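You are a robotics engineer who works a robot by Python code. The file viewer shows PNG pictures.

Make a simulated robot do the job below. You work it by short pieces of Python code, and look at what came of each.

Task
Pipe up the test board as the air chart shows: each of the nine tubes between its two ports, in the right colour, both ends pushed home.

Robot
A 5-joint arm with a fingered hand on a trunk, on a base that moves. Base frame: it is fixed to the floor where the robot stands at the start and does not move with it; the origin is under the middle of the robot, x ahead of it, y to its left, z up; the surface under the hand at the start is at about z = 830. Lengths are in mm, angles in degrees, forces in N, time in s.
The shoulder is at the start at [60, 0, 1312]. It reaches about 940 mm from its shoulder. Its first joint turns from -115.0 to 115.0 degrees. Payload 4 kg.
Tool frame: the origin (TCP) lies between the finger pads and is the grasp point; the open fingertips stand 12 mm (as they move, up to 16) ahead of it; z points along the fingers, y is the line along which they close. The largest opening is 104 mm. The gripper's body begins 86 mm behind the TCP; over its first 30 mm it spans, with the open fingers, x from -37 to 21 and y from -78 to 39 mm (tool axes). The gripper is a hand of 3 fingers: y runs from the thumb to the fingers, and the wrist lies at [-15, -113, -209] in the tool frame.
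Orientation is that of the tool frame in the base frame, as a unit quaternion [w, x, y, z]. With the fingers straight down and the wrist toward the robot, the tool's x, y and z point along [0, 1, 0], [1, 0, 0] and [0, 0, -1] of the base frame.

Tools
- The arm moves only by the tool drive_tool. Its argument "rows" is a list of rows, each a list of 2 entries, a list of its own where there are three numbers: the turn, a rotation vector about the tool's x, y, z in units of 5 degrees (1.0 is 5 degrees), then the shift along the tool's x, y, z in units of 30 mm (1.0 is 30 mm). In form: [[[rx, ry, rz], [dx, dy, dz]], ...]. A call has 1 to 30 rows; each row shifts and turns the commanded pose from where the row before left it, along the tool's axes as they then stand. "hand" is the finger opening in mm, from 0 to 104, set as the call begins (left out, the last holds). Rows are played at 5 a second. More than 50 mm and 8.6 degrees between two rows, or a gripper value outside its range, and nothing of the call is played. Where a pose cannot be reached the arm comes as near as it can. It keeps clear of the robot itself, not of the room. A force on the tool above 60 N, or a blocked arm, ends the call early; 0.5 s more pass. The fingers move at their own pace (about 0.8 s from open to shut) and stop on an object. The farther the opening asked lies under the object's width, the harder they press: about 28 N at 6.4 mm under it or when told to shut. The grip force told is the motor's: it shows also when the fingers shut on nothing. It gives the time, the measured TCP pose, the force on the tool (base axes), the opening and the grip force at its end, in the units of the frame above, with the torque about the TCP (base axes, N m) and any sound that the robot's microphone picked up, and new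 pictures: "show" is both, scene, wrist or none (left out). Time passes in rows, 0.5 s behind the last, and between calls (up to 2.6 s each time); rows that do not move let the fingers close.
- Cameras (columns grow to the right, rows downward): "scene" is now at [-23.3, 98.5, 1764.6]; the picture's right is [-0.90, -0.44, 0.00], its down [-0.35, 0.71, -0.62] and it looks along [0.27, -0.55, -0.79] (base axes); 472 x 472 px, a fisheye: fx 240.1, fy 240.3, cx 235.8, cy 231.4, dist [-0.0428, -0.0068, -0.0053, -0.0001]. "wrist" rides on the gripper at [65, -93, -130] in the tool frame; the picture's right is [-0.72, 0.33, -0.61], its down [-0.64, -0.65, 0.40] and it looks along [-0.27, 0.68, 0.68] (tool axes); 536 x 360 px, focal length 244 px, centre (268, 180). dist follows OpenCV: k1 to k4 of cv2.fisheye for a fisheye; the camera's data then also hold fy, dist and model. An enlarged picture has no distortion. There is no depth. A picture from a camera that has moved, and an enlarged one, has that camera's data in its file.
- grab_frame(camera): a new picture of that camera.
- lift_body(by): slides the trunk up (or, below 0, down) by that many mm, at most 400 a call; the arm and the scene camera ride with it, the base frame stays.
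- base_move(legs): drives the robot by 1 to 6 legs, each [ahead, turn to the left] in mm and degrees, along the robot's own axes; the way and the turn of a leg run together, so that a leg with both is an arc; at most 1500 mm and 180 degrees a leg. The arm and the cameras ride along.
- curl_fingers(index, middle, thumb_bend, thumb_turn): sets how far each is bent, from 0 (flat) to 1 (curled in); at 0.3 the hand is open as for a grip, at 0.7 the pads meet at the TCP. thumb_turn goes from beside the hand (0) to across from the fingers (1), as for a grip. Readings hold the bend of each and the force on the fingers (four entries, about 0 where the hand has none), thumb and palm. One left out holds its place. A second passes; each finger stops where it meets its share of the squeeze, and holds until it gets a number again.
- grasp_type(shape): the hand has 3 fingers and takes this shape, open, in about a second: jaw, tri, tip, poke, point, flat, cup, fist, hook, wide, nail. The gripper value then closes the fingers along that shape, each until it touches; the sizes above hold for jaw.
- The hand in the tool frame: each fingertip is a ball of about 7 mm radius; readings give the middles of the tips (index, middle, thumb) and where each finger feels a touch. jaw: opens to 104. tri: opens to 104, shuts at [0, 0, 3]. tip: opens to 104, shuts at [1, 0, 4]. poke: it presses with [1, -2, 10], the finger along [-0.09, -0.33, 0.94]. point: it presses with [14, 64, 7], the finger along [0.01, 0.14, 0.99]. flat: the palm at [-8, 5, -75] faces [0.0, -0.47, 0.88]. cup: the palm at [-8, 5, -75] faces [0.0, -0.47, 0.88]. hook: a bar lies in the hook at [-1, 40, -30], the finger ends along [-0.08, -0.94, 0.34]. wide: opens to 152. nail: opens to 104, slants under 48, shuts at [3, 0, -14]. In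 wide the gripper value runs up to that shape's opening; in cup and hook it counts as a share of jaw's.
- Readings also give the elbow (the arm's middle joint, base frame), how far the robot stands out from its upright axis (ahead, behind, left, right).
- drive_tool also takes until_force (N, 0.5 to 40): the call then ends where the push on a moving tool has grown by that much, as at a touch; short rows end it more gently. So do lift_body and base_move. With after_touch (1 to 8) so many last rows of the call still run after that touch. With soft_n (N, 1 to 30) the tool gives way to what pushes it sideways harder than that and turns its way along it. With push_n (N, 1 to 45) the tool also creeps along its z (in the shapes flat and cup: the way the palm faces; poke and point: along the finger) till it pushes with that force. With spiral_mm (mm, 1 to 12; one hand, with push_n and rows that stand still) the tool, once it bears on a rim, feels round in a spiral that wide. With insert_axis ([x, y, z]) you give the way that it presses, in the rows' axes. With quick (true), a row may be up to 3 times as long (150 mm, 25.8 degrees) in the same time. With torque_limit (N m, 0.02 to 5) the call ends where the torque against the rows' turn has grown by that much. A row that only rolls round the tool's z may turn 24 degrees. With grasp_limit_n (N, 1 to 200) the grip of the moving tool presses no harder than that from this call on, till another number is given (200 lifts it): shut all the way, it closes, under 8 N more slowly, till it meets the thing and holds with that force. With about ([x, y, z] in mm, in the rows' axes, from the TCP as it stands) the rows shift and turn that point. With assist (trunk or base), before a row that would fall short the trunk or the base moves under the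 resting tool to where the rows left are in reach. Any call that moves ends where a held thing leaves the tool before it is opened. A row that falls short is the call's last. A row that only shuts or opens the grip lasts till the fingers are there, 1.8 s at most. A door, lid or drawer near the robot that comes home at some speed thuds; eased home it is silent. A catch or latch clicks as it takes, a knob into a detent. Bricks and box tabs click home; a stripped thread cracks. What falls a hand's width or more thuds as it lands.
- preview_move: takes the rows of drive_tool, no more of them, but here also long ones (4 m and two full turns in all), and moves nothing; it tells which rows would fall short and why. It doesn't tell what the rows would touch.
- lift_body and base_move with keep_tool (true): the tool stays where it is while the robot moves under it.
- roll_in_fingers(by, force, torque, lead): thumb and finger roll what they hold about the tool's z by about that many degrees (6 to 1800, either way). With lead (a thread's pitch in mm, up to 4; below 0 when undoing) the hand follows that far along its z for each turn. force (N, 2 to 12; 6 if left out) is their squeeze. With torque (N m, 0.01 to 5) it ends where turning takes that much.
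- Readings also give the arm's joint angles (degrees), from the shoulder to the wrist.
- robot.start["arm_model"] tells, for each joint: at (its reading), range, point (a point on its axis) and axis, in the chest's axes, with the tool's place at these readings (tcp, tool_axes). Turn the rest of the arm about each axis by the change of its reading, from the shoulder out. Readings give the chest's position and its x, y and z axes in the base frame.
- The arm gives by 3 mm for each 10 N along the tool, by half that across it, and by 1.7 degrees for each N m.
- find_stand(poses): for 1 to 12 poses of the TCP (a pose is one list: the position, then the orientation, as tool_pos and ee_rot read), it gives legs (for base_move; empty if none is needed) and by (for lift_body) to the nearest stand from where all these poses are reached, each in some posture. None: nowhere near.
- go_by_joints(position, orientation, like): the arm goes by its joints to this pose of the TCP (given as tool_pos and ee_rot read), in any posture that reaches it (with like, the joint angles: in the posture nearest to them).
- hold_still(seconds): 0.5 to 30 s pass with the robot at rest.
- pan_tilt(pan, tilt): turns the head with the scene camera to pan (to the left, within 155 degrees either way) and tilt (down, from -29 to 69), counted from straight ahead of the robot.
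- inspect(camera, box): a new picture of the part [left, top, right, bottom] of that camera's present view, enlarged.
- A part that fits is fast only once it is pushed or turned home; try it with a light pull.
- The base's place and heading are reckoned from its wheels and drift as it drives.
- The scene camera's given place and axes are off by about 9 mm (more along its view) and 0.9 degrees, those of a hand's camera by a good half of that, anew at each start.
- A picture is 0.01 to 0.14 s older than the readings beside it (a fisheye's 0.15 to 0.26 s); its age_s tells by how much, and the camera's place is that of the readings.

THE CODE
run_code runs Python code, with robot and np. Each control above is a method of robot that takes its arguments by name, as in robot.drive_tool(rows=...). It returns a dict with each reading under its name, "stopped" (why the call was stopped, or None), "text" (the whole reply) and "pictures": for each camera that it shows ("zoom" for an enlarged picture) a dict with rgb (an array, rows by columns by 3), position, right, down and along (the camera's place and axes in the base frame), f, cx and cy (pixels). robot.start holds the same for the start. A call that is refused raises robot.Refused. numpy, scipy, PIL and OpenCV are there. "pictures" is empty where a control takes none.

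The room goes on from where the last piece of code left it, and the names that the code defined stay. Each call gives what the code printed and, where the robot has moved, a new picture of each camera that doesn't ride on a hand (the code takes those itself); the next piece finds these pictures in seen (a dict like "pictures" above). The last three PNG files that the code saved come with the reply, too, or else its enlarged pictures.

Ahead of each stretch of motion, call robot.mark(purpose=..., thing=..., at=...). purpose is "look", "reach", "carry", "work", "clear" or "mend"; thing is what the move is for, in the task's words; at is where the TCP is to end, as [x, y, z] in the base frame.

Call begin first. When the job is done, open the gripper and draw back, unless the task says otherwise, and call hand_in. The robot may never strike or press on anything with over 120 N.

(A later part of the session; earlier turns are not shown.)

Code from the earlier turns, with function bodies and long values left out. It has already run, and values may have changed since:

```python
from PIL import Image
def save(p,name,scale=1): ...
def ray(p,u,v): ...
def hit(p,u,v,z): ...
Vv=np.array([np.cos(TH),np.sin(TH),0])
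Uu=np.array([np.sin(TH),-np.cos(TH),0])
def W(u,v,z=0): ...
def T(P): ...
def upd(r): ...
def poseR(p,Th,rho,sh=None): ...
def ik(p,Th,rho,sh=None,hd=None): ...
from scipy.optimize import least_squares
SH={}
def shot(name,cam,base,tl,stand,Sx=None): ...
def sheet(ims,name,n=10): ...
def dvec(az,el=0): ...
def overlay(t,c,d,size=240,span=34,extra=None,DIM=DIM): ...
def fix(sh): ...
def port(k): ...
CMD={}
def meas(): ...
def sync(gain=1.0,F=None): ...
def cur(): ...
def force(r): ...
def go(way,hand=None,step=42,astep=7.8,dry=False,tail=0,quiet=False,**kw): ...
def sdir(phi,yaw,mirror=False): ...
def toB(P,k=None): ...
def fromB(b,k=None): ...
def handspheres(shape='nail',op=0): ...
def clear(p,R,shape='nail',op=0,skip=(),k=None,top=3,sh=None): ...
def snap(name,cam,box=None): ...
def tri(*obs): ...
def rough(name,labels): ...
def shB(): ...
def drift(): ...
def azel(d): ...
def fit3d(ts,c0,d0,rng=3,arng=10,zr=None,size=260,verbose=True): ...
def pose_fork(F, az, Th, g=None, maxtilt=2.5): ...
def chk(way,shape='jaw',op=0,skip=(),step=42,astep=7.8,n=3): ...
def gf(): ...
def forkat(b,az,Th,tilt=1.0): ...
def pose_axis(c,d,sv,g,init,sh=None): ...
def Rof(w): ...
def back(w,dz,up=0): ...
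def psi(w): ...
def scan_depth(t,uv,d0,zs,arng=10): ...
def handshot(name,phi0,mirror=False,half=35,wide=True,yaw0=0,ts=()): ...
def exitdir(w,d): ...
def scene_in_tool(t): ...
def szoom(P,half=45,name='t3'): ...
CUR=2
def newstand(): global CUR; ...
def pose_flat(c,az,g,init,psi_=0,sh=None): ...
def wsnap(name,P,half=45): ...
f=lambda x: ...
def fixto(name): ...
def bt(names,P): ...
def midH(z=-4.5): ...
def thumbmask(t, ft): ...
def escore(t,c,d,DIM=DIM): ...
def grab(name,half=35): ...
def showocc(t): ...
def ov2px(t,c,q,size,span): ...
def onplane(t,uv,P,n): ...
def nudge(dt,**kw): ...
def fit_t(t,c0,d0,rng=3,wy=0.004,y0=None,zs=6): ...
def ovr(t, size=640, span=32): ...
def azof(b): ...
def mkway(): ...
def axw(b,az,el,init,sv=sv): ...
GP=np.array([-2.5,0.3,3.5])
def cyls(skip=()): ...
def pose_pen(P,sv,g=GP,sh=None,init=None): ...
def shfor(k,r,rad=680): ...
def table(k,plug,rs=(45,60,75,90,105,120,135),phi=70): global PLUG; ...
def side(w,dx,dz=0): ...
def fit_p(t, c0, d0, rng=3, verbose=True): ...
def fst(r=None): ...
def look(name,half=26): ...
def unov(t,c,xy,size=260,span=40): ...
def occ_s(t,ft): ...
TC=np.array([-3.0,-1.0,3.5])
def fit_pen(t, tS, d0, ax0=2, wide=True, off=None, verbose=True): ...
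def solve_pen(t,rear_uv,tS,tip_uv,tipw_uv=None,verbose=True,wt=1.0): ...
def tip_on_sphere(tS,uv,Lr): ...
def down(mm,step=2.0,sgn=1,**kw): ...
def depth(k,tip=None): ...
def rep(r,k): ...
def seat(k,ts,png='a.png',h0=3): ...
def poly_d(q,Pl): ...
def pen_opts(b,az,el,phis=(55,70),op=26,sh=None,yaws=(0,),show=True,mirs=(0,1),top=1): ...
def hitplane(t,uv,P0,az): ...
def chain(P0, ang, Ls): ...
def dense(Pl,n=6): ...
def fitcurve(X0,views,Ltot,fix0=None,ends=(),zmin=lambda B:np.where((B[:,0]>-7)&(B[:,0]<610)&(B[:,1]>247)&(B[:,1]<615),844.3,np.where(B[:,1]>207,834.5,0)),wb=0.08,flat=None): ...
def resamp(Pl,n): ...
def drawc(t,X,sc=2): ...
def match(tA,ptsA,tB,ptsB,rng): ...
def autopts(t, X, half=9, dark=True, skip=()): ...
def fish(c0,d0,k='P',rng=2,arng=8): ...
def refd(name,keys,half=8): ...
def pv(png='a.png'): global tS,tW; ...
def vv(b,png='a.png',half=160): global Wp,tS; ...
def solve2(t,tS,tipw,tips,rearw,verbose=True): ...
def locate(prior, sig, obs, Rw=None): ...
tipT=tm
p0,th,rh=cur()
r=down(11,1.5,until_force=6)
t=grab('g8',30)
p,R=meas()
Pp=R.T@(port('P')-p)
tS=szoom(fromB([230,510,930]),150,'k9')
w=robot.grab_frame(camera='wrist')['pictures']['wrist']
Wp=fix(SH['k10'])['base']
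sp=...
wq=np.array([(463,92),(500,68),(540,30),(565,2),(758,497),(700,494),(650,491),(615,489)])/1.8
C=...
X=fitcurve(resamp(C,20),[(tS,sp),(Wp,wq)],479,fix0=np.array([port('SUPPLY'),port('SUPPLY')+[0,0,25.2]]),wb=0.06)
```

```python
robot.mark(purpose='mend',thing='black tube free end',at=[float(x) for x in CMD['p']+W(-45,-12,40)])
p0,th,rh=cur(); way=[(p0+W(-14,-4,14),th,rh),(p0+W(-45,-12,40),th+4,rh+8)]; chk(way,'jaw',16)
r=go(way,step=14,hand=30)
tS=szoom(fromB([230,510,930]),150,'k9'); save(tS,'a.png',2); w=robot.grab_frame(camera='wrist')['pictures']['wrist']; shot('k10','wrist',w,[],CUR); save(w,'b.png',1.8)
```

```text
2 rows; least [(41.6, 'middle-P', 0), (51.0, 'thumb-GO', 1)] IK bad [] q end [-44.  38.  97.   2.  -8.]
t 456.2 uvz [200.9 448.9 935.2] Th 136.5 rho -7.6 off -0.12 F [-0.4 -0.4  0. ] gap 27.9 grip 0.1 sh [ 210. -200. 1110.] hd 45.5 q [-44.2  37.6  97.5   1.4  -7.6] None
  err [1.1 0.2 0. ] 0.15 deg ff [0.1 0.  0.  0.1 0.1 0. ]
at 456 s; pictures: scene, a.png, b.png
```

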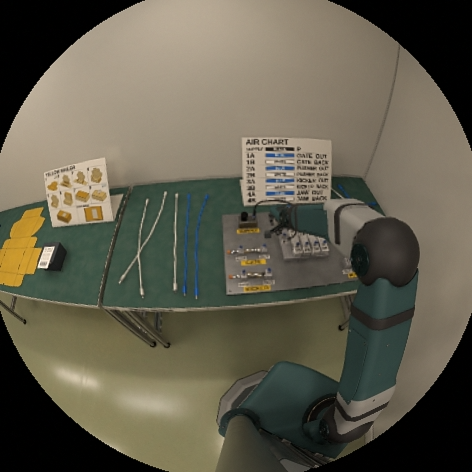

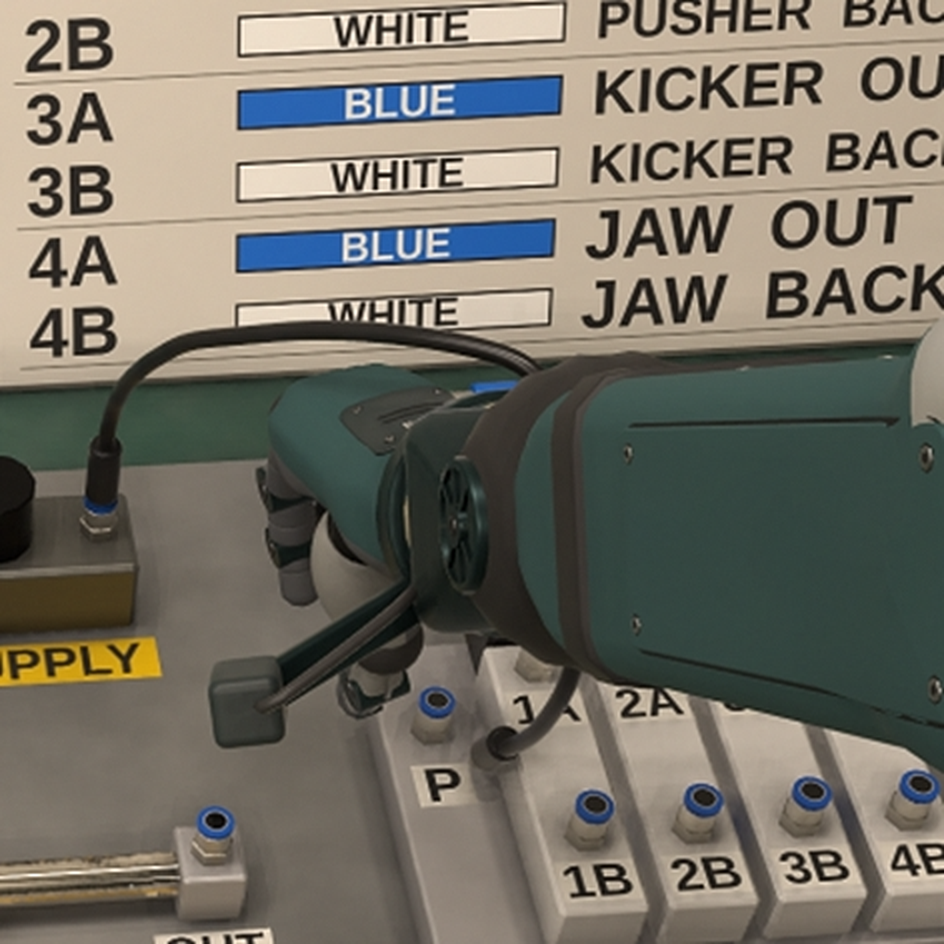

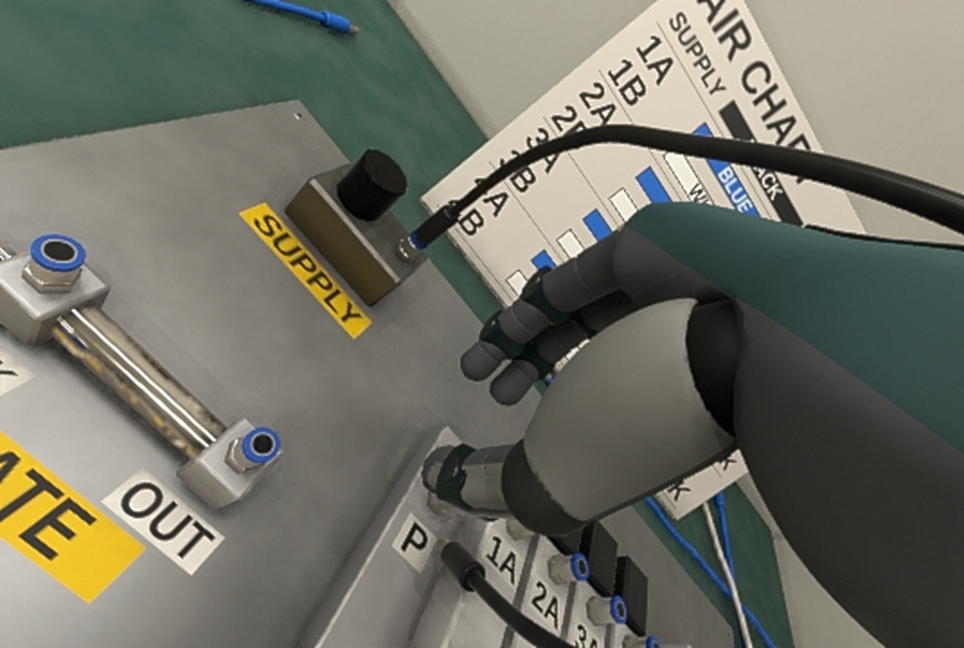

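```python
Wp=fix(SH['k10'])['base']
c1,e=tri((tS,(492/2,750/2)),(Wp,(462/1.8,564/1.8))); print(toB(c1).round(1),e)
tW=wsnap('h7',c1,40); tS2=szoom(c1,40,'h8'); sheet([overlay(x,c1,None,600,35) for x in (tW,tS2)],'c.png',2)
sp=np.array([(104,440),(112,405),(135,372),(180,345),(240,332),(320,330),(400,337),(470,347),(520,362),(568,678),(555,712),(530,735),(505,744)])/2
wq=np.array([(455,210),(490,182),(540,152),(600,135),(660,139),(760,158),(860,182),(960,212),(550,645),(515,620),(485,592),(474,577)])/1.8
C=np.vstack([fromB(np.array([(119.5,550.8,892.4),(119.5,550.8,918),(125,535,970),(160,500,1020),(210,460,1040),(250,440,1010),(260,435,950)])),c1])
X=fitcurve(resamp(C,20),[(tS,sp),(Wp,wq)],479,fix0=np.array([port('SUPPLY'),port('SUPPLY')+[0,0,25.2]]),wb=0.06,ends=[(tS,np.array((492,750))/2,-1),(Wp,np.array((462,564))/1.8,-1)])
print(toB(X).round(0).tolist()); p,R=meas(); nm,sph=handspheres('jaw',16); Xt=(dense(X,3)-p)@R; D=np.linalg.norm(Xt[:,None]-sph[None,:,:3],axis=2)-sph[:,3]-3; i,j=np.unravel_index(D.argmin(),D.shape); print(D.min(),nm[j],Xt[i].round(0))
Image.fromarray(drawc(tS,X,1.5)).save('a.png'); Image.fromarray(drawc(Wp,dense(X,2),1.6)).save('b.png')
```

```text
[235.7 427.9 888.3] [0.5, 0.5]
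cost 3.7
[[120.0, 551.0, 892.0], [120.0, 551.0, 918.0], [119.0, 546.0, 942.0], [122.0, 535.0, 965.0], [124.0, 522.0, 986.0], [129.0, 507.0, 1006.0], [139.0, 492.0, 1024.0], [152.0, 477.0, 1039.0], [165.0, 460.0, 1053.0], [177.0, 443.0, 1067.0], [196.0, 428.0, 1075.0], [217.0, 415.0, 1072.0], [232.0, 404.0, 1055.0], [238.0, 397.0, 1031.0], [238.0, 393.0, 1006.0], [237.0, 392.0, 981.0], [238.0, 395.0, 956.0], [239.0, 402.0, 932.0], [238.0, 415.0, 910.0], [236.0, 428.0, 889.0]]
-5.922036900393142 palm [  -0.   24. -122.]
at 456 s; pictures: c.png, a.png, b.png
```

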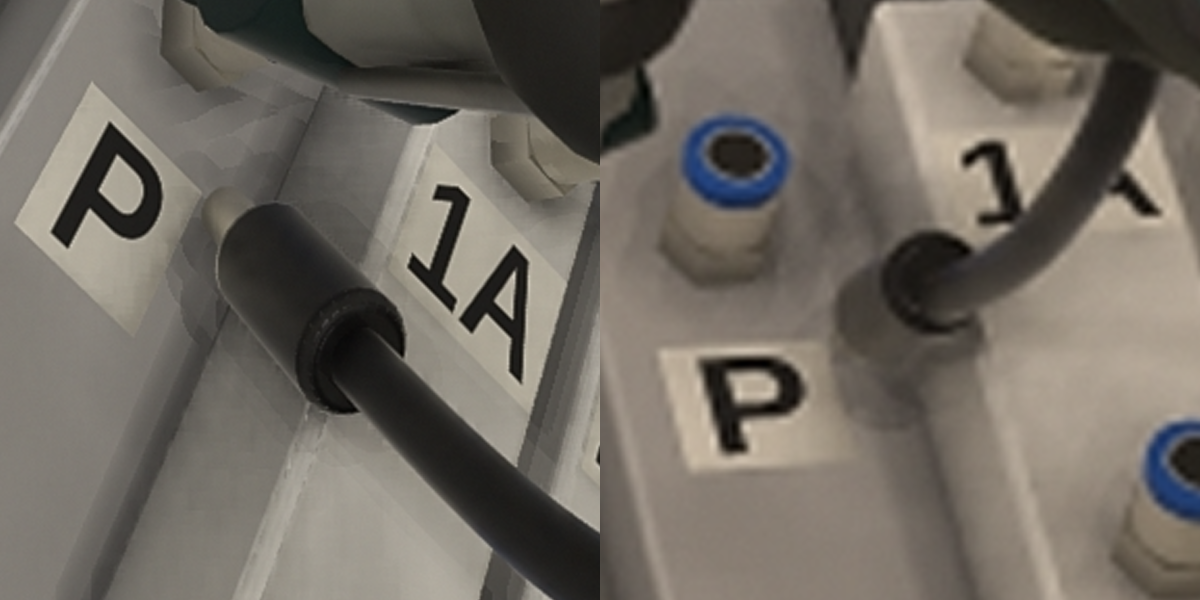

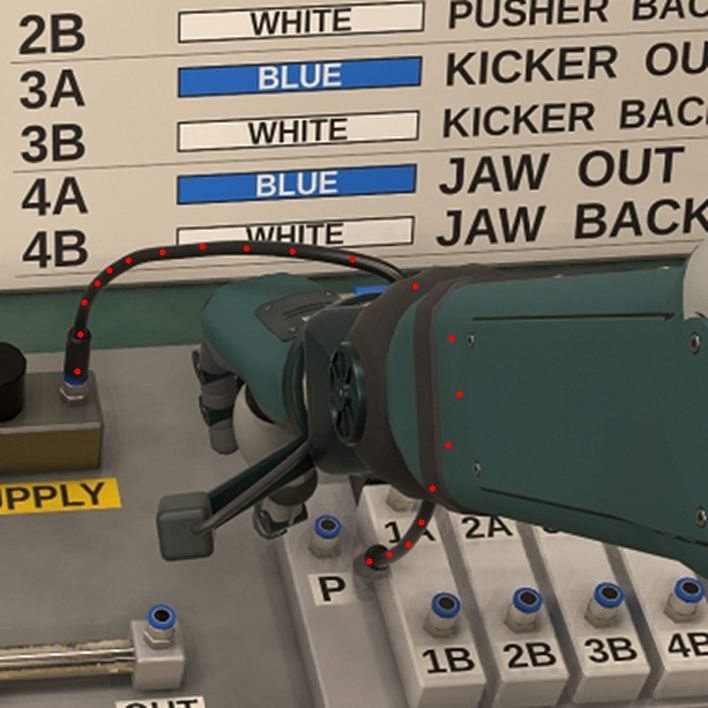

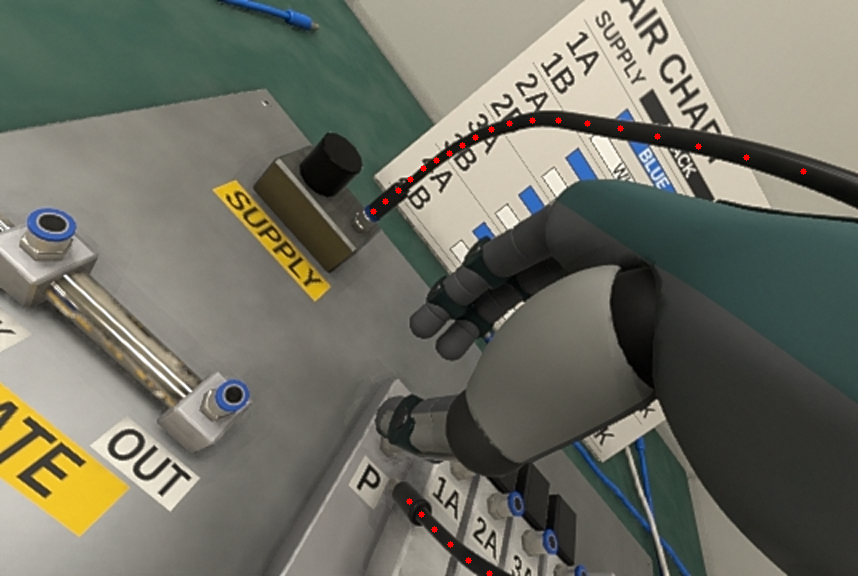

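```python
rr,e=tri((tW,unov(tW,c1,(351,349),600,35)),(tS2,unov(tS2,c1,(330,281),600,35))); print(toB(rr).round(1),e)
def endfit(obs,c0,d0):
    def off(tt,uv,P): d=ray(tt,*uv); v=P-tt['position']; return v-d*(v@d)
    def cd(x): d=d0+x[3]*e1+x[4]*e2; return c0+x[:3],d/np.linalg.norm(d)
    e1=np.cross(d0,[0.3,0.9,0.3]); e1/=np.linalg.norm(e1); e2=np.cross(d0,e1)
    f=lambda x:np.concatenate([off(tt,uv,cd(x)[0]+s*cd(x)[1])/sg for tt,uv,s,sg in obs]+[x[:3]/30,x[3:]/1.0])
    r=least_squares(f,np.zeros(5)); c,d=cd(r.x); print('B',toB(c).round(1),'az,el',np.round(azel(d)),'tip',toB(c+26*d).round(1),'cost %.1f'%r.cost); return c,d
U=lambda t,q:unov(t,c1,q,600,35)
c,d=endfit([(tW,U(tW,(351,349)),-12.2,0.3),(tW,U(tW,(223,209)),25.5,0.3),(tS2,U(tS2,(330,281)),-12.2,0.6),(tS2,U(tS2,(281,323)),12.5,0.8)],c1,dvec(100,-60))
sheet([overlay(x,c,d,500,35) for x in (tW,tS2)],'a.png',2)
az,el=azel(d); pen_opts(toB(c-2*d),az,el,phis=(60,72),op=10,top=3,mirs=(1,));
```

```text
[235.8 422.  898.9] [0.2, 0.2]
B [236.6 428.8 887.5] az,el [ 86. -58.] tip [237.2 442.4 865.4] cost 2.4
phi 60 yaw 0 M Th,rho [102. -45.] y [126.  25.] z [ 56. -36.] [-42.  48. 116. -63. -45.] [('thumb-valves', -6.7), ('thumb-1B', 1.9), ('index-P', 13.9)]
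phi 60 yaw 0 M Th,rho [195. 135.] y [-57. -26.] z [148. -62.] [-39.  62.  51.  81. 135.] [('index-valves', -8.3), ('middle-1B', -7.8), ('index-2B', 6.1)]
phi 72 yaw 0 M Th,rho [189. 151.] y [-68. -29.] z [122. -61.] [-40.  56.  63.  70. 151.] [('index-valves', -8.2), ('index-1B', -8.1), ('index-2B', 13.7)]
phi 72 yaw 0 M Th,rho [108. -29.] y [112.  29.] z [ 61. -48.] [-41.  45. 116. -53. -29.] [('thumb-valves', -2.9), ('thumb-1B', 5.2), ('index-P', 14.9)]
at 456 s; pictures: a.png
```

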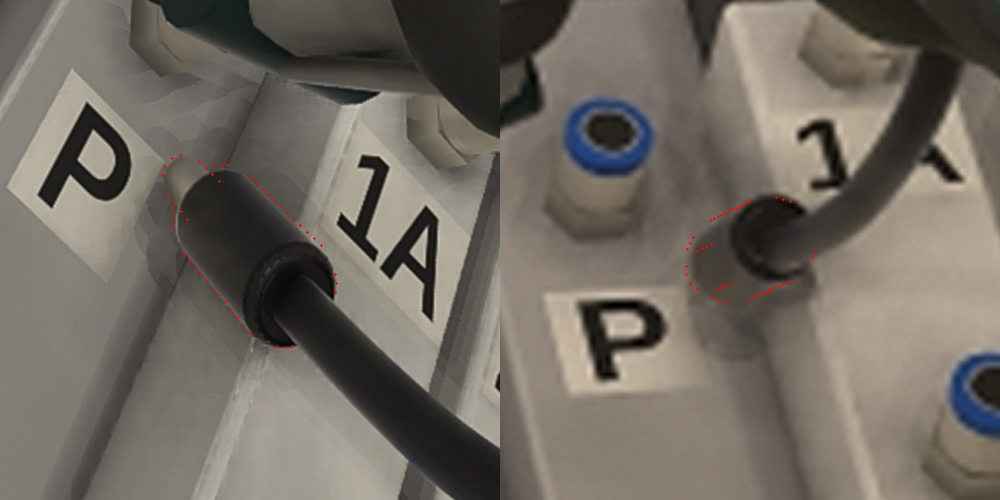

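```python
p0,th,rh=cur(); way=[(p0+W(4,4,18),th,rh),(p0+W(16,10,34),th,rh)]
r=go(way,step=12); r=upd(robot.hold_still(seconds=0.7))
tS=szoom(fromB([240,460,940]),130,'k9'); save(tS,'a.png',1.7); w=robot.grab_frame(camera='wrist')['pictures']['wrist']; shot('k10','wrist',w,[],CUR); save(w,'b.png',1.8); Wp=fix(SH['k10'])['base']
```

```text
t 457.7 uvz [216.3 459.5 969. ] Th 136.6 rho -7.6 off 0.05 F [-0.5 -0.1 -0.5] gap 27.9 grip 0.0 sh [ 210. -200. 1110.] hd 45.5 q [-43.   35.4  94.6   6.6  -7.5] None
  err [-0.9 -0.1 -0.1] 0.08 deg ff [0.  0.  0.1 0.1 0.  0. ]
at 458 s; pictures: scene, a.png, b.png
```

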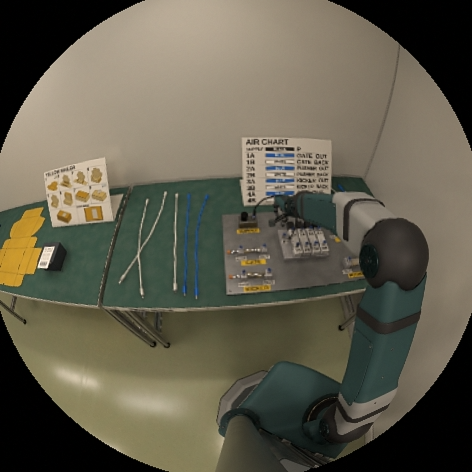

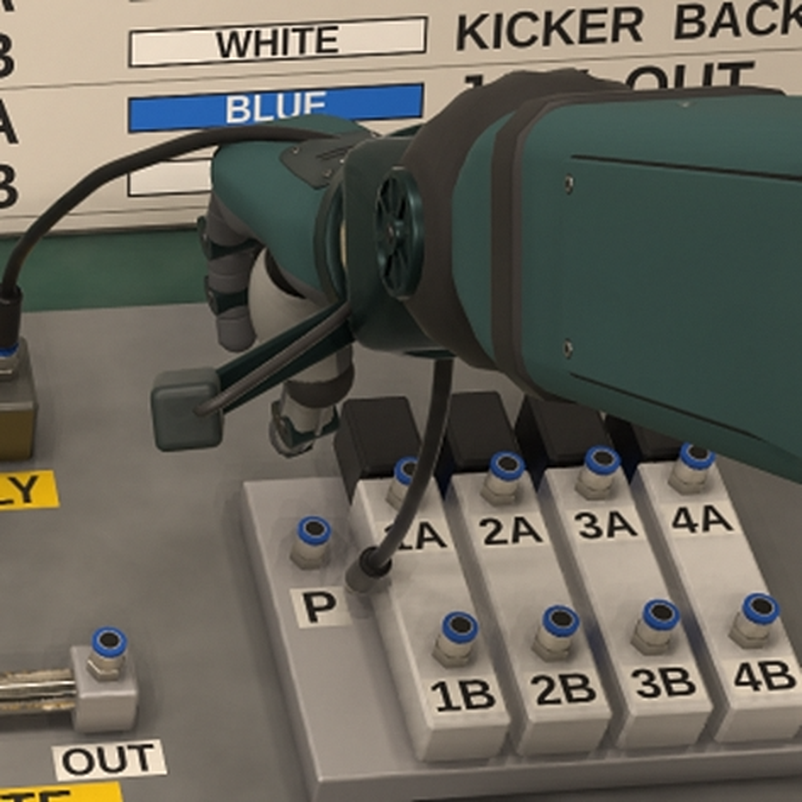

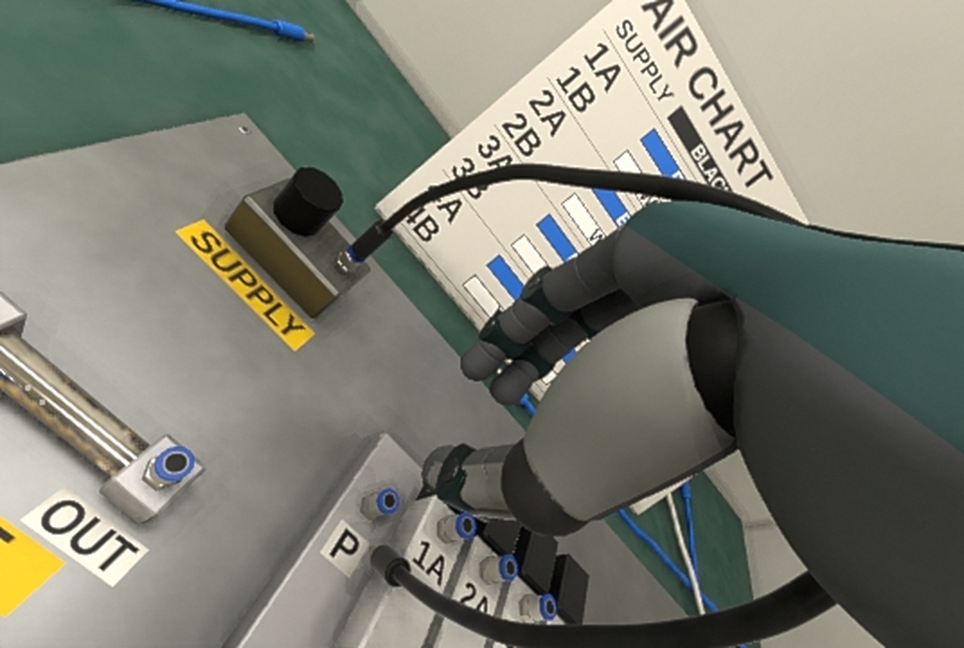

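```python
tW=wsnap('h7',c,40); tS2=szoom(c,40,'h8'); sheet([overlay(x,c,d,500,35) for x in (tW,tS2)],'a.png',2)
cH,dH=c,d
res=[]
for Th in (112,118,124,130,136):
    for rho in (-45,-35,-25,-15,-5):
        P_=cH-4*dH; p_=P_.copy()
        for _ in range(6): p_=P_-poseR(p_,Th,rho)[0]@TC
        R_=poseR(p_,Th,rho)[0]; dt=R_.T@dH; cl=clear(p_,R_,'jaw',6,top=2); cl2=clear(p_,R_,'jaw',-8,top=1)
        print(Th,rho,'phi %.0f yaw %.0f'%(np.degrees(np.arctan2(dt[2],dt[0])),np.degrees(np.arcsin(dt[1]))),cl,cl2)
```

```text
112 -45 phi 65 yaw 8 [('thumb-valves', -3.1), ('thumb-1B', 3.0)] [('thumb-valves', 0.9)]
112 -35 phi 70 yaw 5 [('thumb-valves', -2.4), ('thumb-1B', 4.8)] [('thumb-valves', 1.7)]
112 -25 phi 76 yaw 3 [('thumb-valves', -0.7), ('thumb-1B', 6.7)] [('thumb-valves', 2.7)]
112 -15 phi 81 yaw 2 [('thumb-valves', 1.4), ('thumb-1B', 8.7)] [('thumb-valves', 3.8)]
112 -5 phi 86 yaw 1 [('thumb-valves', 3.6), ('thumb-1B', 10.6)] [('thumb-valves', 5.1)]
118 -45 phi 69 yaw 13 [('thumb-valves', -1.8), ('thumb-1B', 3.1)] [('thumb-valves', 1.6)]
118 -35 phi 73 yaw 11 [('thumb-valves', -1.3), ('thumb-1B', 4.8)] [('thumb-valves', 2.3)]
118 -25 phi 78 yaw 9 [('thumb-valves', 0.1), ('thumb-1B', 6.7)] [('thumb-valves', 3.3)]
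118 -15 phi 82 yaw 7 [('thumb-valves', 2.0), ('thumb-1B', 8.7)] [('thumb-valves', 4.4)]
118 -5 phi 87 yaw 7 [('thumb-valves', 4.1), ('thumb-1B', 10.6)] [('thumb-valves', 5.6)]
124 -45 phi 73 yaw 18 [('thumb-valves', -0.3), ('thumb-1B', 3.2)] [('thumb-valves', 2.3)]
124 -35 phi 76 yaw 16 [('thumb-valves', -0.1), ('thumb-1B', 4.9)] [('thumb-valves', 3.0)]
124 -25 phi 80 yaw 14 [('thumb-valves', 1.1), ('thumb-1B', 6.8)] [('thumb-valves', 3.9)]
124 -15 phi 83 yaw 13 [('thumb-valves', 2.8), ('thumb-1B', 8.7)] [('thumb-valves', 4.9)]
124 -5 phi 87 yaw 13 [('thumb-valves', 4.8), ('thumb-1B', 10.6)] [('thumb-valves', 6.1)]
130 -45 phi 77 yaw 23 [('thumb-valves', 1.2), ('thumb-1B', 3.7)] [('thumb-valves', 3.1)]
130 -35 phi 79 yaw 21 [('thumb-valves', 1.3), ('thumb-1B', 5.3)] [('thumb-valves', 3.7)]
130 -25 phi 82 yaw 20 [('thumb-valves', 2.3), ('thumb-1B', 7.0)] [('thumb-valves', 4.6)]
130 -15 phi 85 yaw 19 [('thumb-valves', 3.8), ('thumb-1B', 8.9)] [('thumb-valves', 5.6)]
130 -5 phi 88 yaw 19 [('thumb-valves', 5.7), ('thumb-1B', 10.9)] [('middle-valves', 6.2)]
136 -45 phi 81 yaw 27 [('thumb-valves', 2.7), ('thumb-1B', 4.9)] [('thumb-valves', 3.9)]
136 -35 phi 82 yaw 26 [('thumb-valves', 2.8), ('thumb-1B', 6.2)] [('thumb-valves', 4.5)]
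136 -25 phi 84 yaw 26 [('thumb-valves', 3.6), ('thumb-1B', 7.9)] [('thumb-valves', 5.3)]
136 -15 phi 86 yaw 25 [('thumb-valves', 5.0), ('thumb-1B', 9.7)] [('middle-valves', 6.1)]
136 -5 phi 88 yaw 25 [('middle-valves', 6.0), ('thumb-1B', 11.6)] [('middle-valves', 5.1)]
at 458 s; pictures: a.png
```

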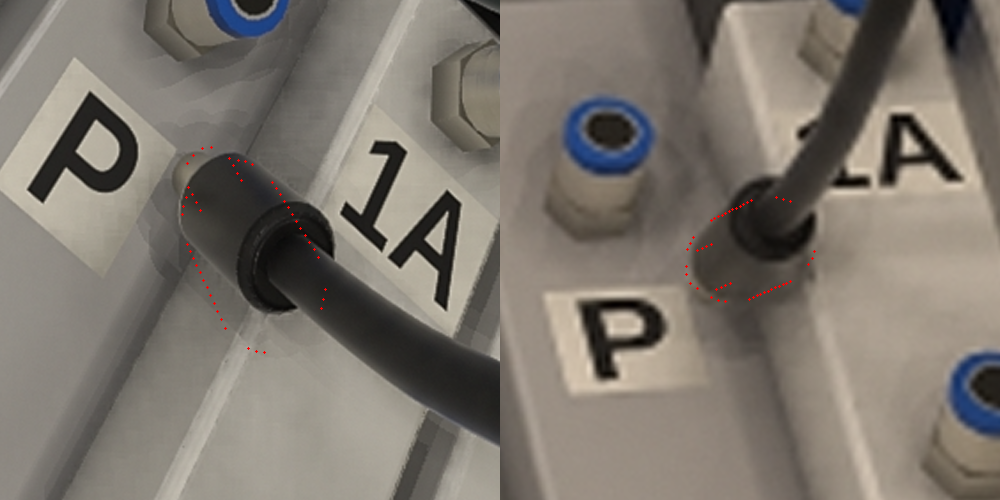

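```python
U=lambda t,q:unov(t,cH,q,500,35)
c,d=endfit([(tW,U(tW,(285,257)),-12.2,0.3),(tW,U(tW,(190,175)),25.5,0.4),(tS2,U(tS2,(274,218)),-12.2,0.6),(tS2,U(tS2,(227,264)),12.5,0.8)],cH,dH)
rr,e=tri((tW,U(tW,(285,257))),(tS2,U(tS2,(274,218)))); print(toB(rr).round(1),e)
sheet([overlay(x,c,d,500,35) for x in (tW,tS2)],'a.png',2); cH,dH=c,d
def at(P_,Th,rho,g=TC):
    p_=np.array(P_,float)
    for _ in range(8): p_=P_-poseR(p_,Th,rho)[0]@g
    return p_,Th,rho
wG=at(cH-4*dH,131,-14); print((Rof(wG).T@dH).round(2),clear(wG[0],Rof(wG),'jaw',14),toB(wG[0]))
```

```text
B [237.9 432.8 883.3] az,el [ 86. -67.] tip [238.3 443.  859.4] cost 2.2
[238.2 428.4 894.1] [0.6, 0.6]
[0.11 0.21 0.97] [('thumb-valves', 0.1), ('index-P', 6.5), ('thumb-1B', 7.4)] [234.16711905 431.12110405 889.99088853]
at 458 s; pictures: a.png
```

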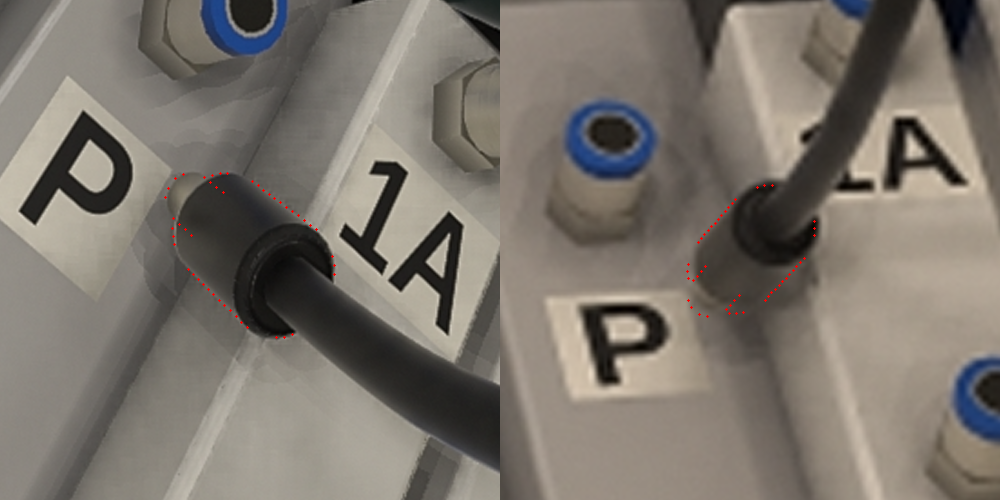

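```python
wG=at(cH-6.5*dH,132,-6); print(clear(wG[0],Rof(wG),'jaw',14),toB(wG[0]))
w1=(wG[0]+W(-22,0,8),132,-6); way=[(wG[0]+W(-30,8,42),134,-7),w1]; chk(way,'jaw',20)
robot.mark(purpose='reach',thing='black tube free end',at=[float(x) for x in wG[0]])
r=go(way,step=16,hand=34)
tW=wsnap('h7',cH,40); tS2=szoom(cH,60,'h8'); sheet([overlay(x,cH,dH,600,sp) for x,sp in ((tW,35),(tS2,55))],'a.png',2)
```

```text
[('thumb-valves', 3.4), ('middle-1A', 7.6), ('thumb-1B', 9.3)] [234.47161982 430.52229069 892.65099841]
2 rows; least [(19.3, 'middle-P', 1), (47.9, 'middle-1A', 0)] IK bad [] q end [-41.  39. 105. -12.  -6.]
t 459.9 uvz [233.4 431.8 901.1] Th 132.2 rho -6.2 off 0.06 F [0.1 0.7 0.4] gap 31.5 grip 0.1 sh [ 210. -200. 1110.] hd 45.5 q [-41.3  39.1 104.7 -11.7  -6.1] None
  err [ 0.8 -1.1  0.4] 0.19 deg ff [0.  0.  0.  0.1 0.  0. ]
at 460 s; pictures: scene, a.png
```

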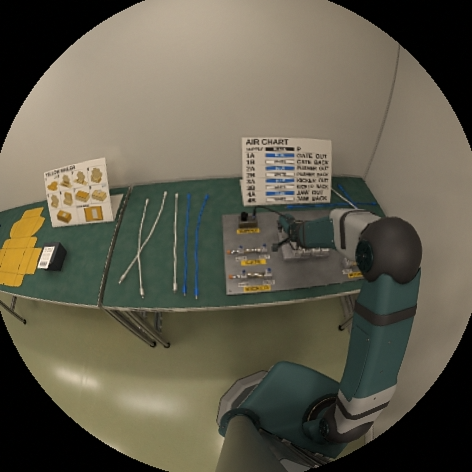

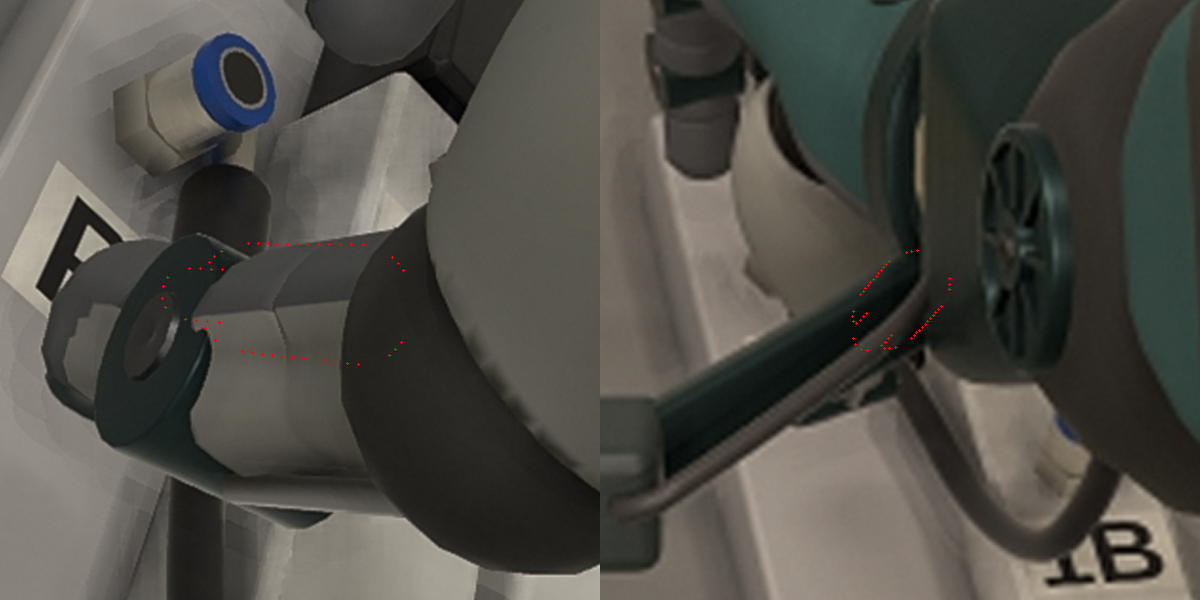

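```python
tS=szoom(fromB([220,440,900]),170,'k9'); save(tS,'a.png',1.8); w=robot.grab_frame(camera='wrist')['pictures']['wrist']; shot('k10','wrist',w,[],CUR); save(w,'b.png',1.8); Wp=fix(SH['k10'])['base']
```

```text
at 460 s; pictures: a.png, b.png
```

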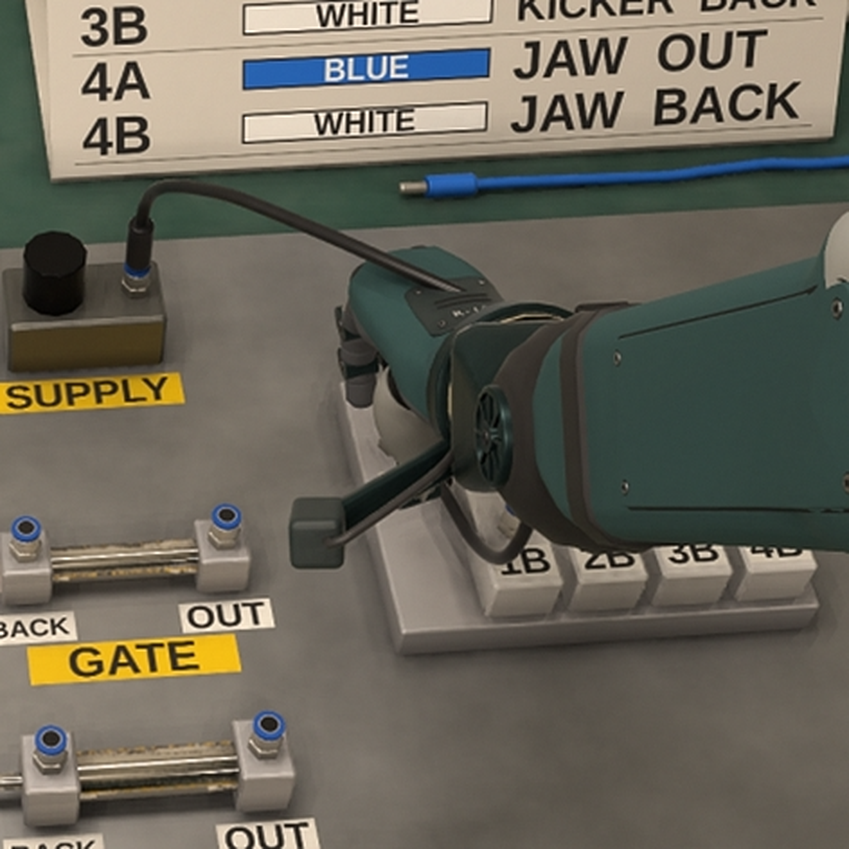

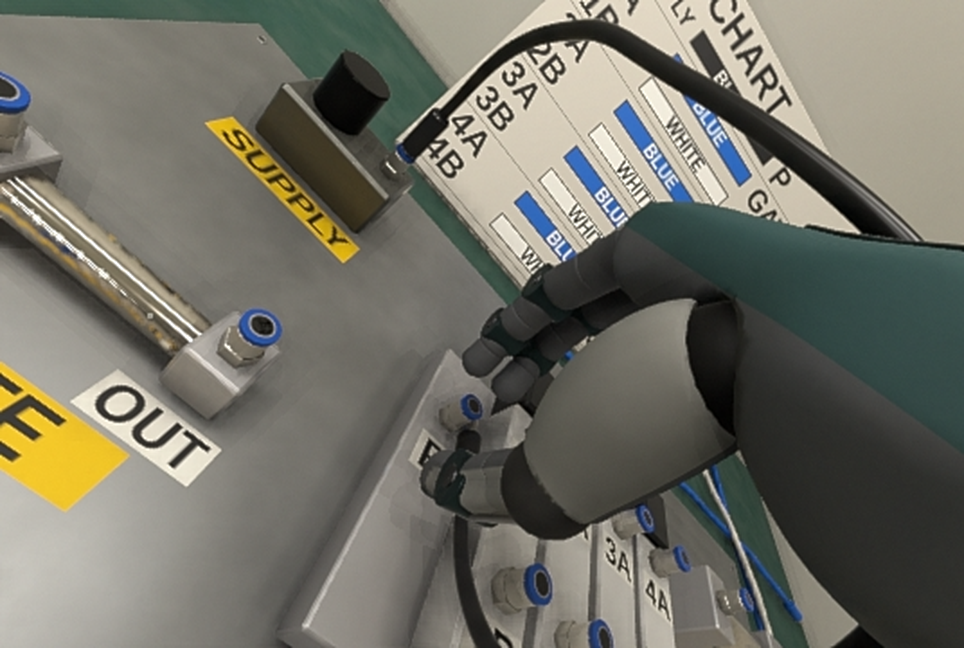

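```python
robot.mark(purpose='mend',thing='black tube free end',at=[float(x) for x in fromB([60,330,975])])
way=[(fromB([185,420,925]),137,-5),(fromB([130,380,945]),152,-2),(fromB([60,325,960]),168,0)]; chk(way,'jaw',20)
r=go(way,step=22,astep=5); r=upd(robot.hold_still(seconds=0.6))
tS=szoom(fromB([170,440,900]),200,'k9'); save(tS,'a.png',1.8); w=robot.grab_frame(camera='wrist')['pictures']['wrist']; shot('k10','wrist',w,[],CUR); save(w,'b.png',1.8); Wp=fix(SH['k10'])['base']
```

```text
7 rows; least [(32.8, 'middle-P', 0), (41.6, 'index-GO', 2), (45.0, 'index-GO', 1)] IK bad [] q end [-57.  34.  91.  43.   0.]
t 462.5 uvz [ 77.1 333.6 961.8] Th 167.9 rho 0.0 off -0.05 F [-0.3  0.  -0.1] gap 31.7 grip 0.0 sh [ 210. -200. 1110.] hd 45.5 q [-56.9  34.   90.8  43.1   0.2] None
  err [-0.4  0.1  1.6] 0.15 deg ff [0.  0.1 0.  0.  0.1 0. ]
at 463 s; pictures: scene, a.png, b.png
```

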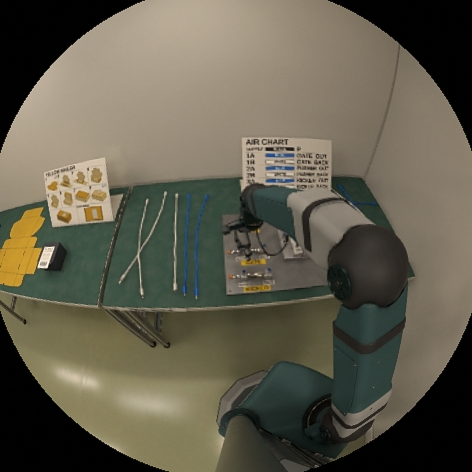

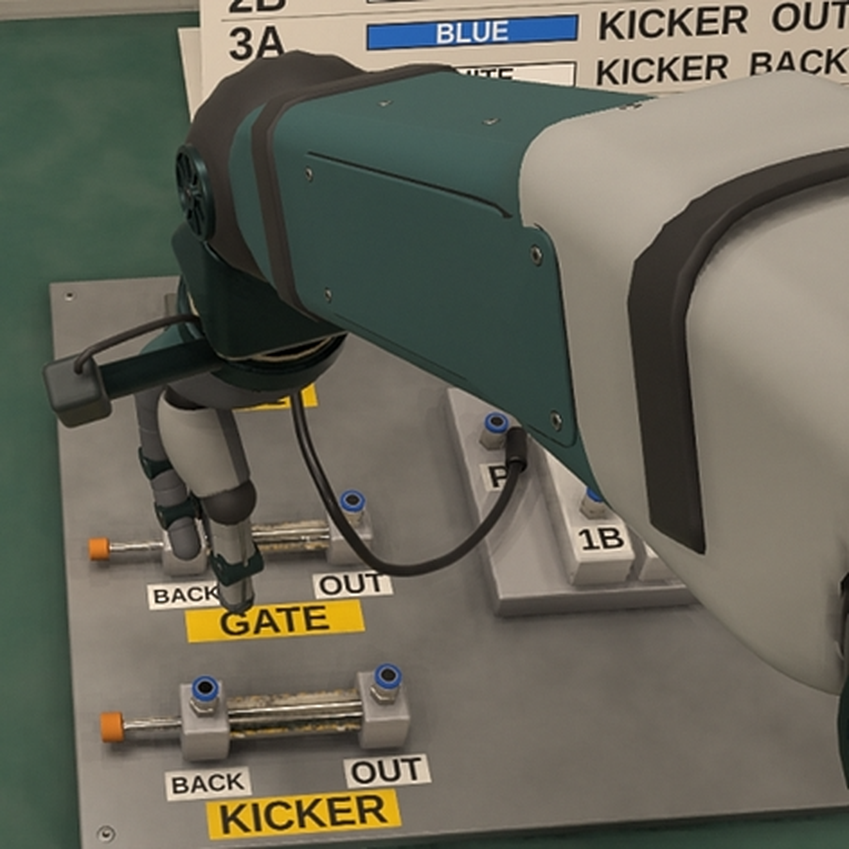

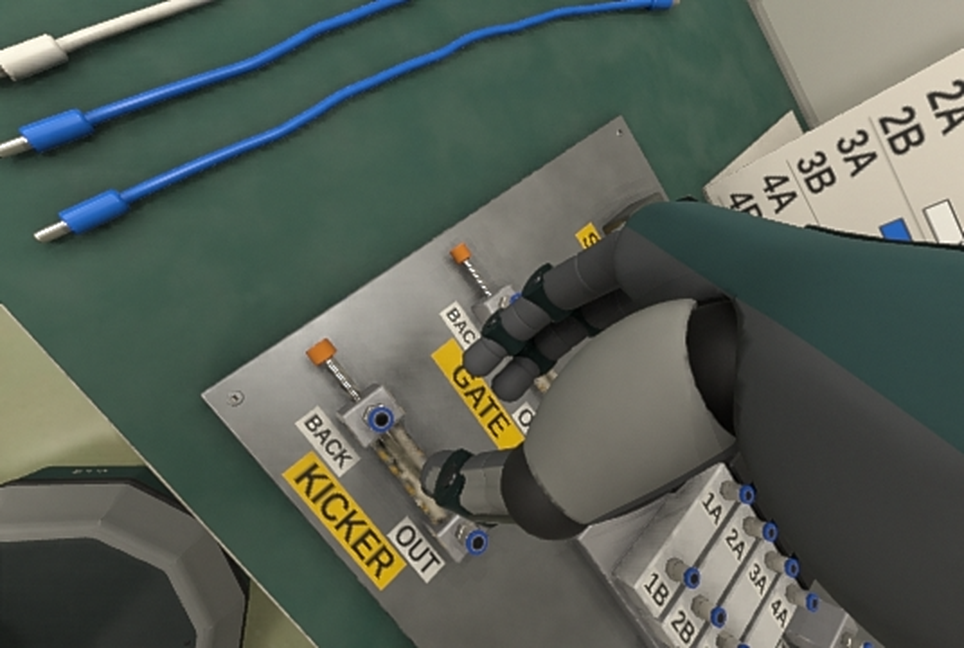

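```python
sp=np.array([(297,397),(303,440),(320,482),(345,526),(370,558),(400,571),(440,560),(480,530),(505,497),(515,468),(517,448)])/1.8
for uv in sp[[0,2,4,5,7,9,10]]: print([toB(hit(tS,uv[0],uv[1],z)).round(0).tolist() for z in (865,900,940,980)])
cS=hit(tS,517/1.8,448/1.8,866)
C=np.vstack([fromB(np.array([(119.5,550.8,892.4),(119.5,550.8,918),(115,530,965),(108,480,985)])),[hit(tS,*sp[i],z) for i,z in ((0,980),(2,950),(4,920),(5,905),(7,882),(9,869))],cS])
X=fitcurve(resamp(C,20),[(tS,sp)],479,fix0=np.array([port('SUPPLY'),port('SUPPLY')+[0,0,25.2]]),wb=0.06,ends=[(tS,sp[-1],-1),(dict(position=cS+Uu*1000,along=-Uu,right=Vv,down=np.array([0,0,-1.]),f=1000.,cx=0.,cy=0.,rgb=np.zeros((1,1,3))),np.zeros(2),-1)])
XB=toB(X); print([(i,XB[i].round(0).tolist(),np.round(azel(X[i+1]-X[i-1])).tolist()) for i in range(1,19)])
Image.fromarray(drawc(tS,X,1.5)).save('a.png'); Image.fromarray(drawc(Wp,dense(X,2),1.6)).save('b.png')
```

```text
[[124.0, 494.0, 865.0], [117.0, 466.0, 900.0], [110.0, 433.0, 940.0], [103.0, 399.0, 980.0]]
[[128.0, 436.0, 865.0], [121.0, 410.0, 900.0], [114.0, 380.0, 940.0], [106.0, 350.0, 980.0]]
[[146.0, 386.0, 865.0], [139.0, 362.0, 900.0], [130.0, 335.0, 940.0], [122.0, 309.0, 980.0]]
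[[160.0, 377.0, 865.0], [152.0, 354.0, 900.0], [142.0, 327.0, 940.0], [133.0, 301.0, 980.0]]
[[205.0, 399.0, 865.0], [195.0, 375.0, 900.0], [183.0, 347.0, 940.0], [171.0, 319.0, 980.0]]
[[232.0, 437.0, 865.0], [220.0, 411.0, 900.0], [207.0, 381.0, 940.0], [194.0, 351.0, 980.0]]
[[236.0, 450.0, 865.0], [224.0, 423.0, 900.0], [210.0, 393.0, 940.0], [197.0, 362.0, 980.0]]
cost 1.7
[(1, [120.0, 551.0, 918.0], [-101.0, 83.0]), (2, [119.0, 544.0, 942.0], [-101.0, 68.0]), (3, [117.0, 532.0, 964.0], [-100.0, 53.0]), (4, [114.0, 514.0, 982.0], [-100.0, 38.0]), (5, [111.0, 493.0, 995.0], [-99.0, 23.0]), (6, [108.0, 469.0, 1001.0], [-99.0, 8.0]), (7, [105.0, 444.0, 1002.0], [-98.0, -7.0]), (8, [103.0, 420.0, 996.0], [-95.0, -21.0]), (9, [102.0, 397.0, 984.0], [-89.0, -34.0]), (10, [105.0, 378.0, 968.0], [-71.0, -44.0]), (11, [114.0, 364.0, 949.0], [-48.0, -51.0]), (12, [126.0, 355.0, 929.0], [-24.0, -56.0]), (13, [140.0, 353.0, 908.0], [6.0, -50.0]), (14, [158.0, 360.0, 891.0], [25.0, -35.0]), (15, [177.0, 372.0, 880.0], [35.0, -21.0]), (16, [195.0, 387.0, 873.0], [41.0, -13.0]), (17, [213.0, 405.0, 869.0], [49.0, -7.0]), (18, [227.0, 426.0, 866.0], [61.0, -3.0])]
at 463 s; pictures: a.png, b.png
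```

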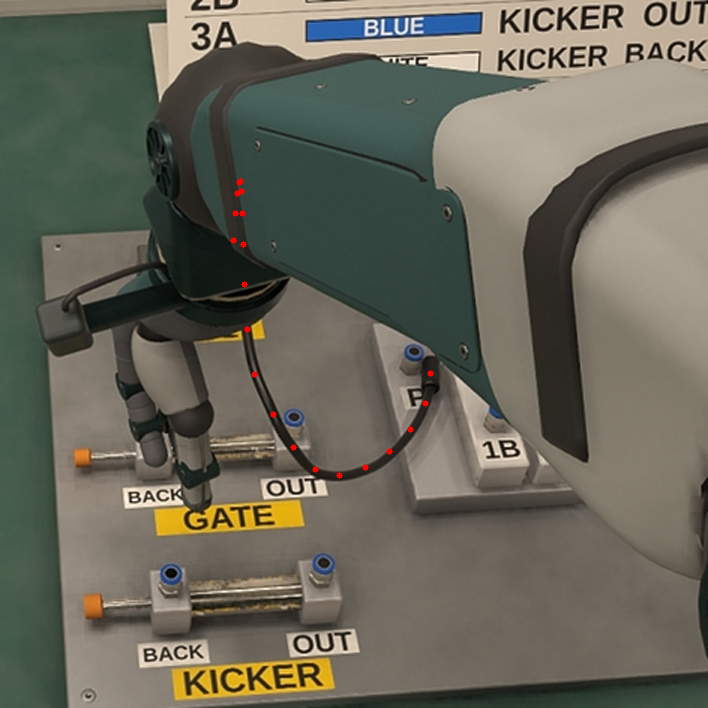

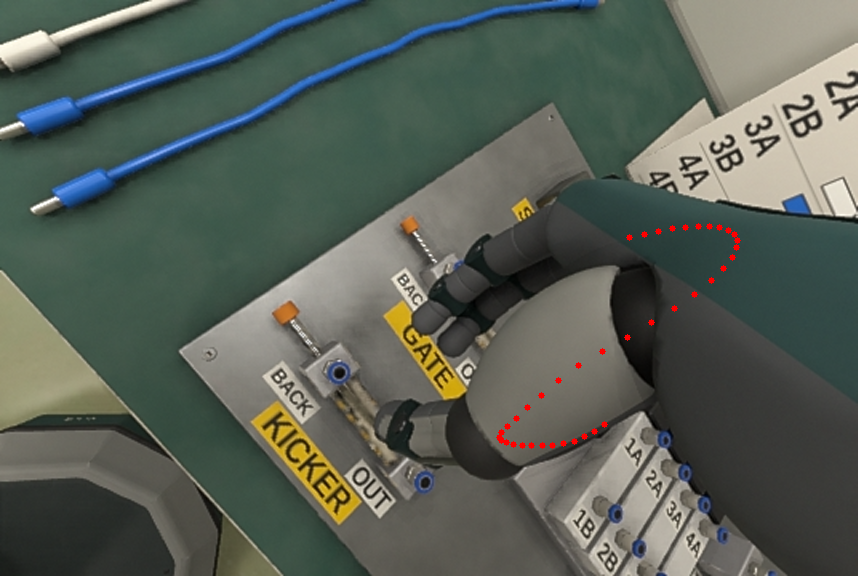

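```python
Cc=(X[9]+X[10])/2; dC=X[10]-X[9]; dC/=np.linalg.norm(dC)
wC=pose_axis(Cc,dC,sdir(64,0,1),np.array([5,0,3.5]),(180,-35)); print(wC[1:],toB(wC[0]),ik(*wC))
w1=side(wC,-40); way=[w1,wC]; chk(way,'jaw',60)
robot.mark(purpose='reach',thing='black tube',at=[float(x) for x in wC[0]])
r=go(way,step=22,astep=6,hand=76)
t,tS2=look('g5',55); sheet([overlay(x,GP+[0,0,3],None,600,sp_) for x,sp_ in ((t,55),(tS2,55))],'a.png',2)
```

```text
(np.float64(185.62583440329158), np.float64(-36.58533513115898)) [105.18431589 393.09098536 978.16708565] [-53.50702656  59.46703719  43.27134467  82.88745254 -36.58533513]
8 rows; least [(56.8, 'middle-GB', 6), (57.0, 'index-GB', 7), (60.4, 'middle-GB', 0)] IK bad [] q end [-54.  59.  43.  83. -37.]
t 465.5 uvz [123.8 401.4 976.8] Th 185.7 rho -36.4 off 0.09 F [ 0.5  0.4 -0.6] gap 75.2 grip 0.1 sh [ 210. -200. 1110.] hd 45.5 q [-53.4  59.7  42.9  83.1 -36.4] None
  err [-0.4  1.1 -0.8] 0.21 deg ff [0.  0.  0.  0.  0.  0.1]
at 466 s; pictures: scene, a.png
```

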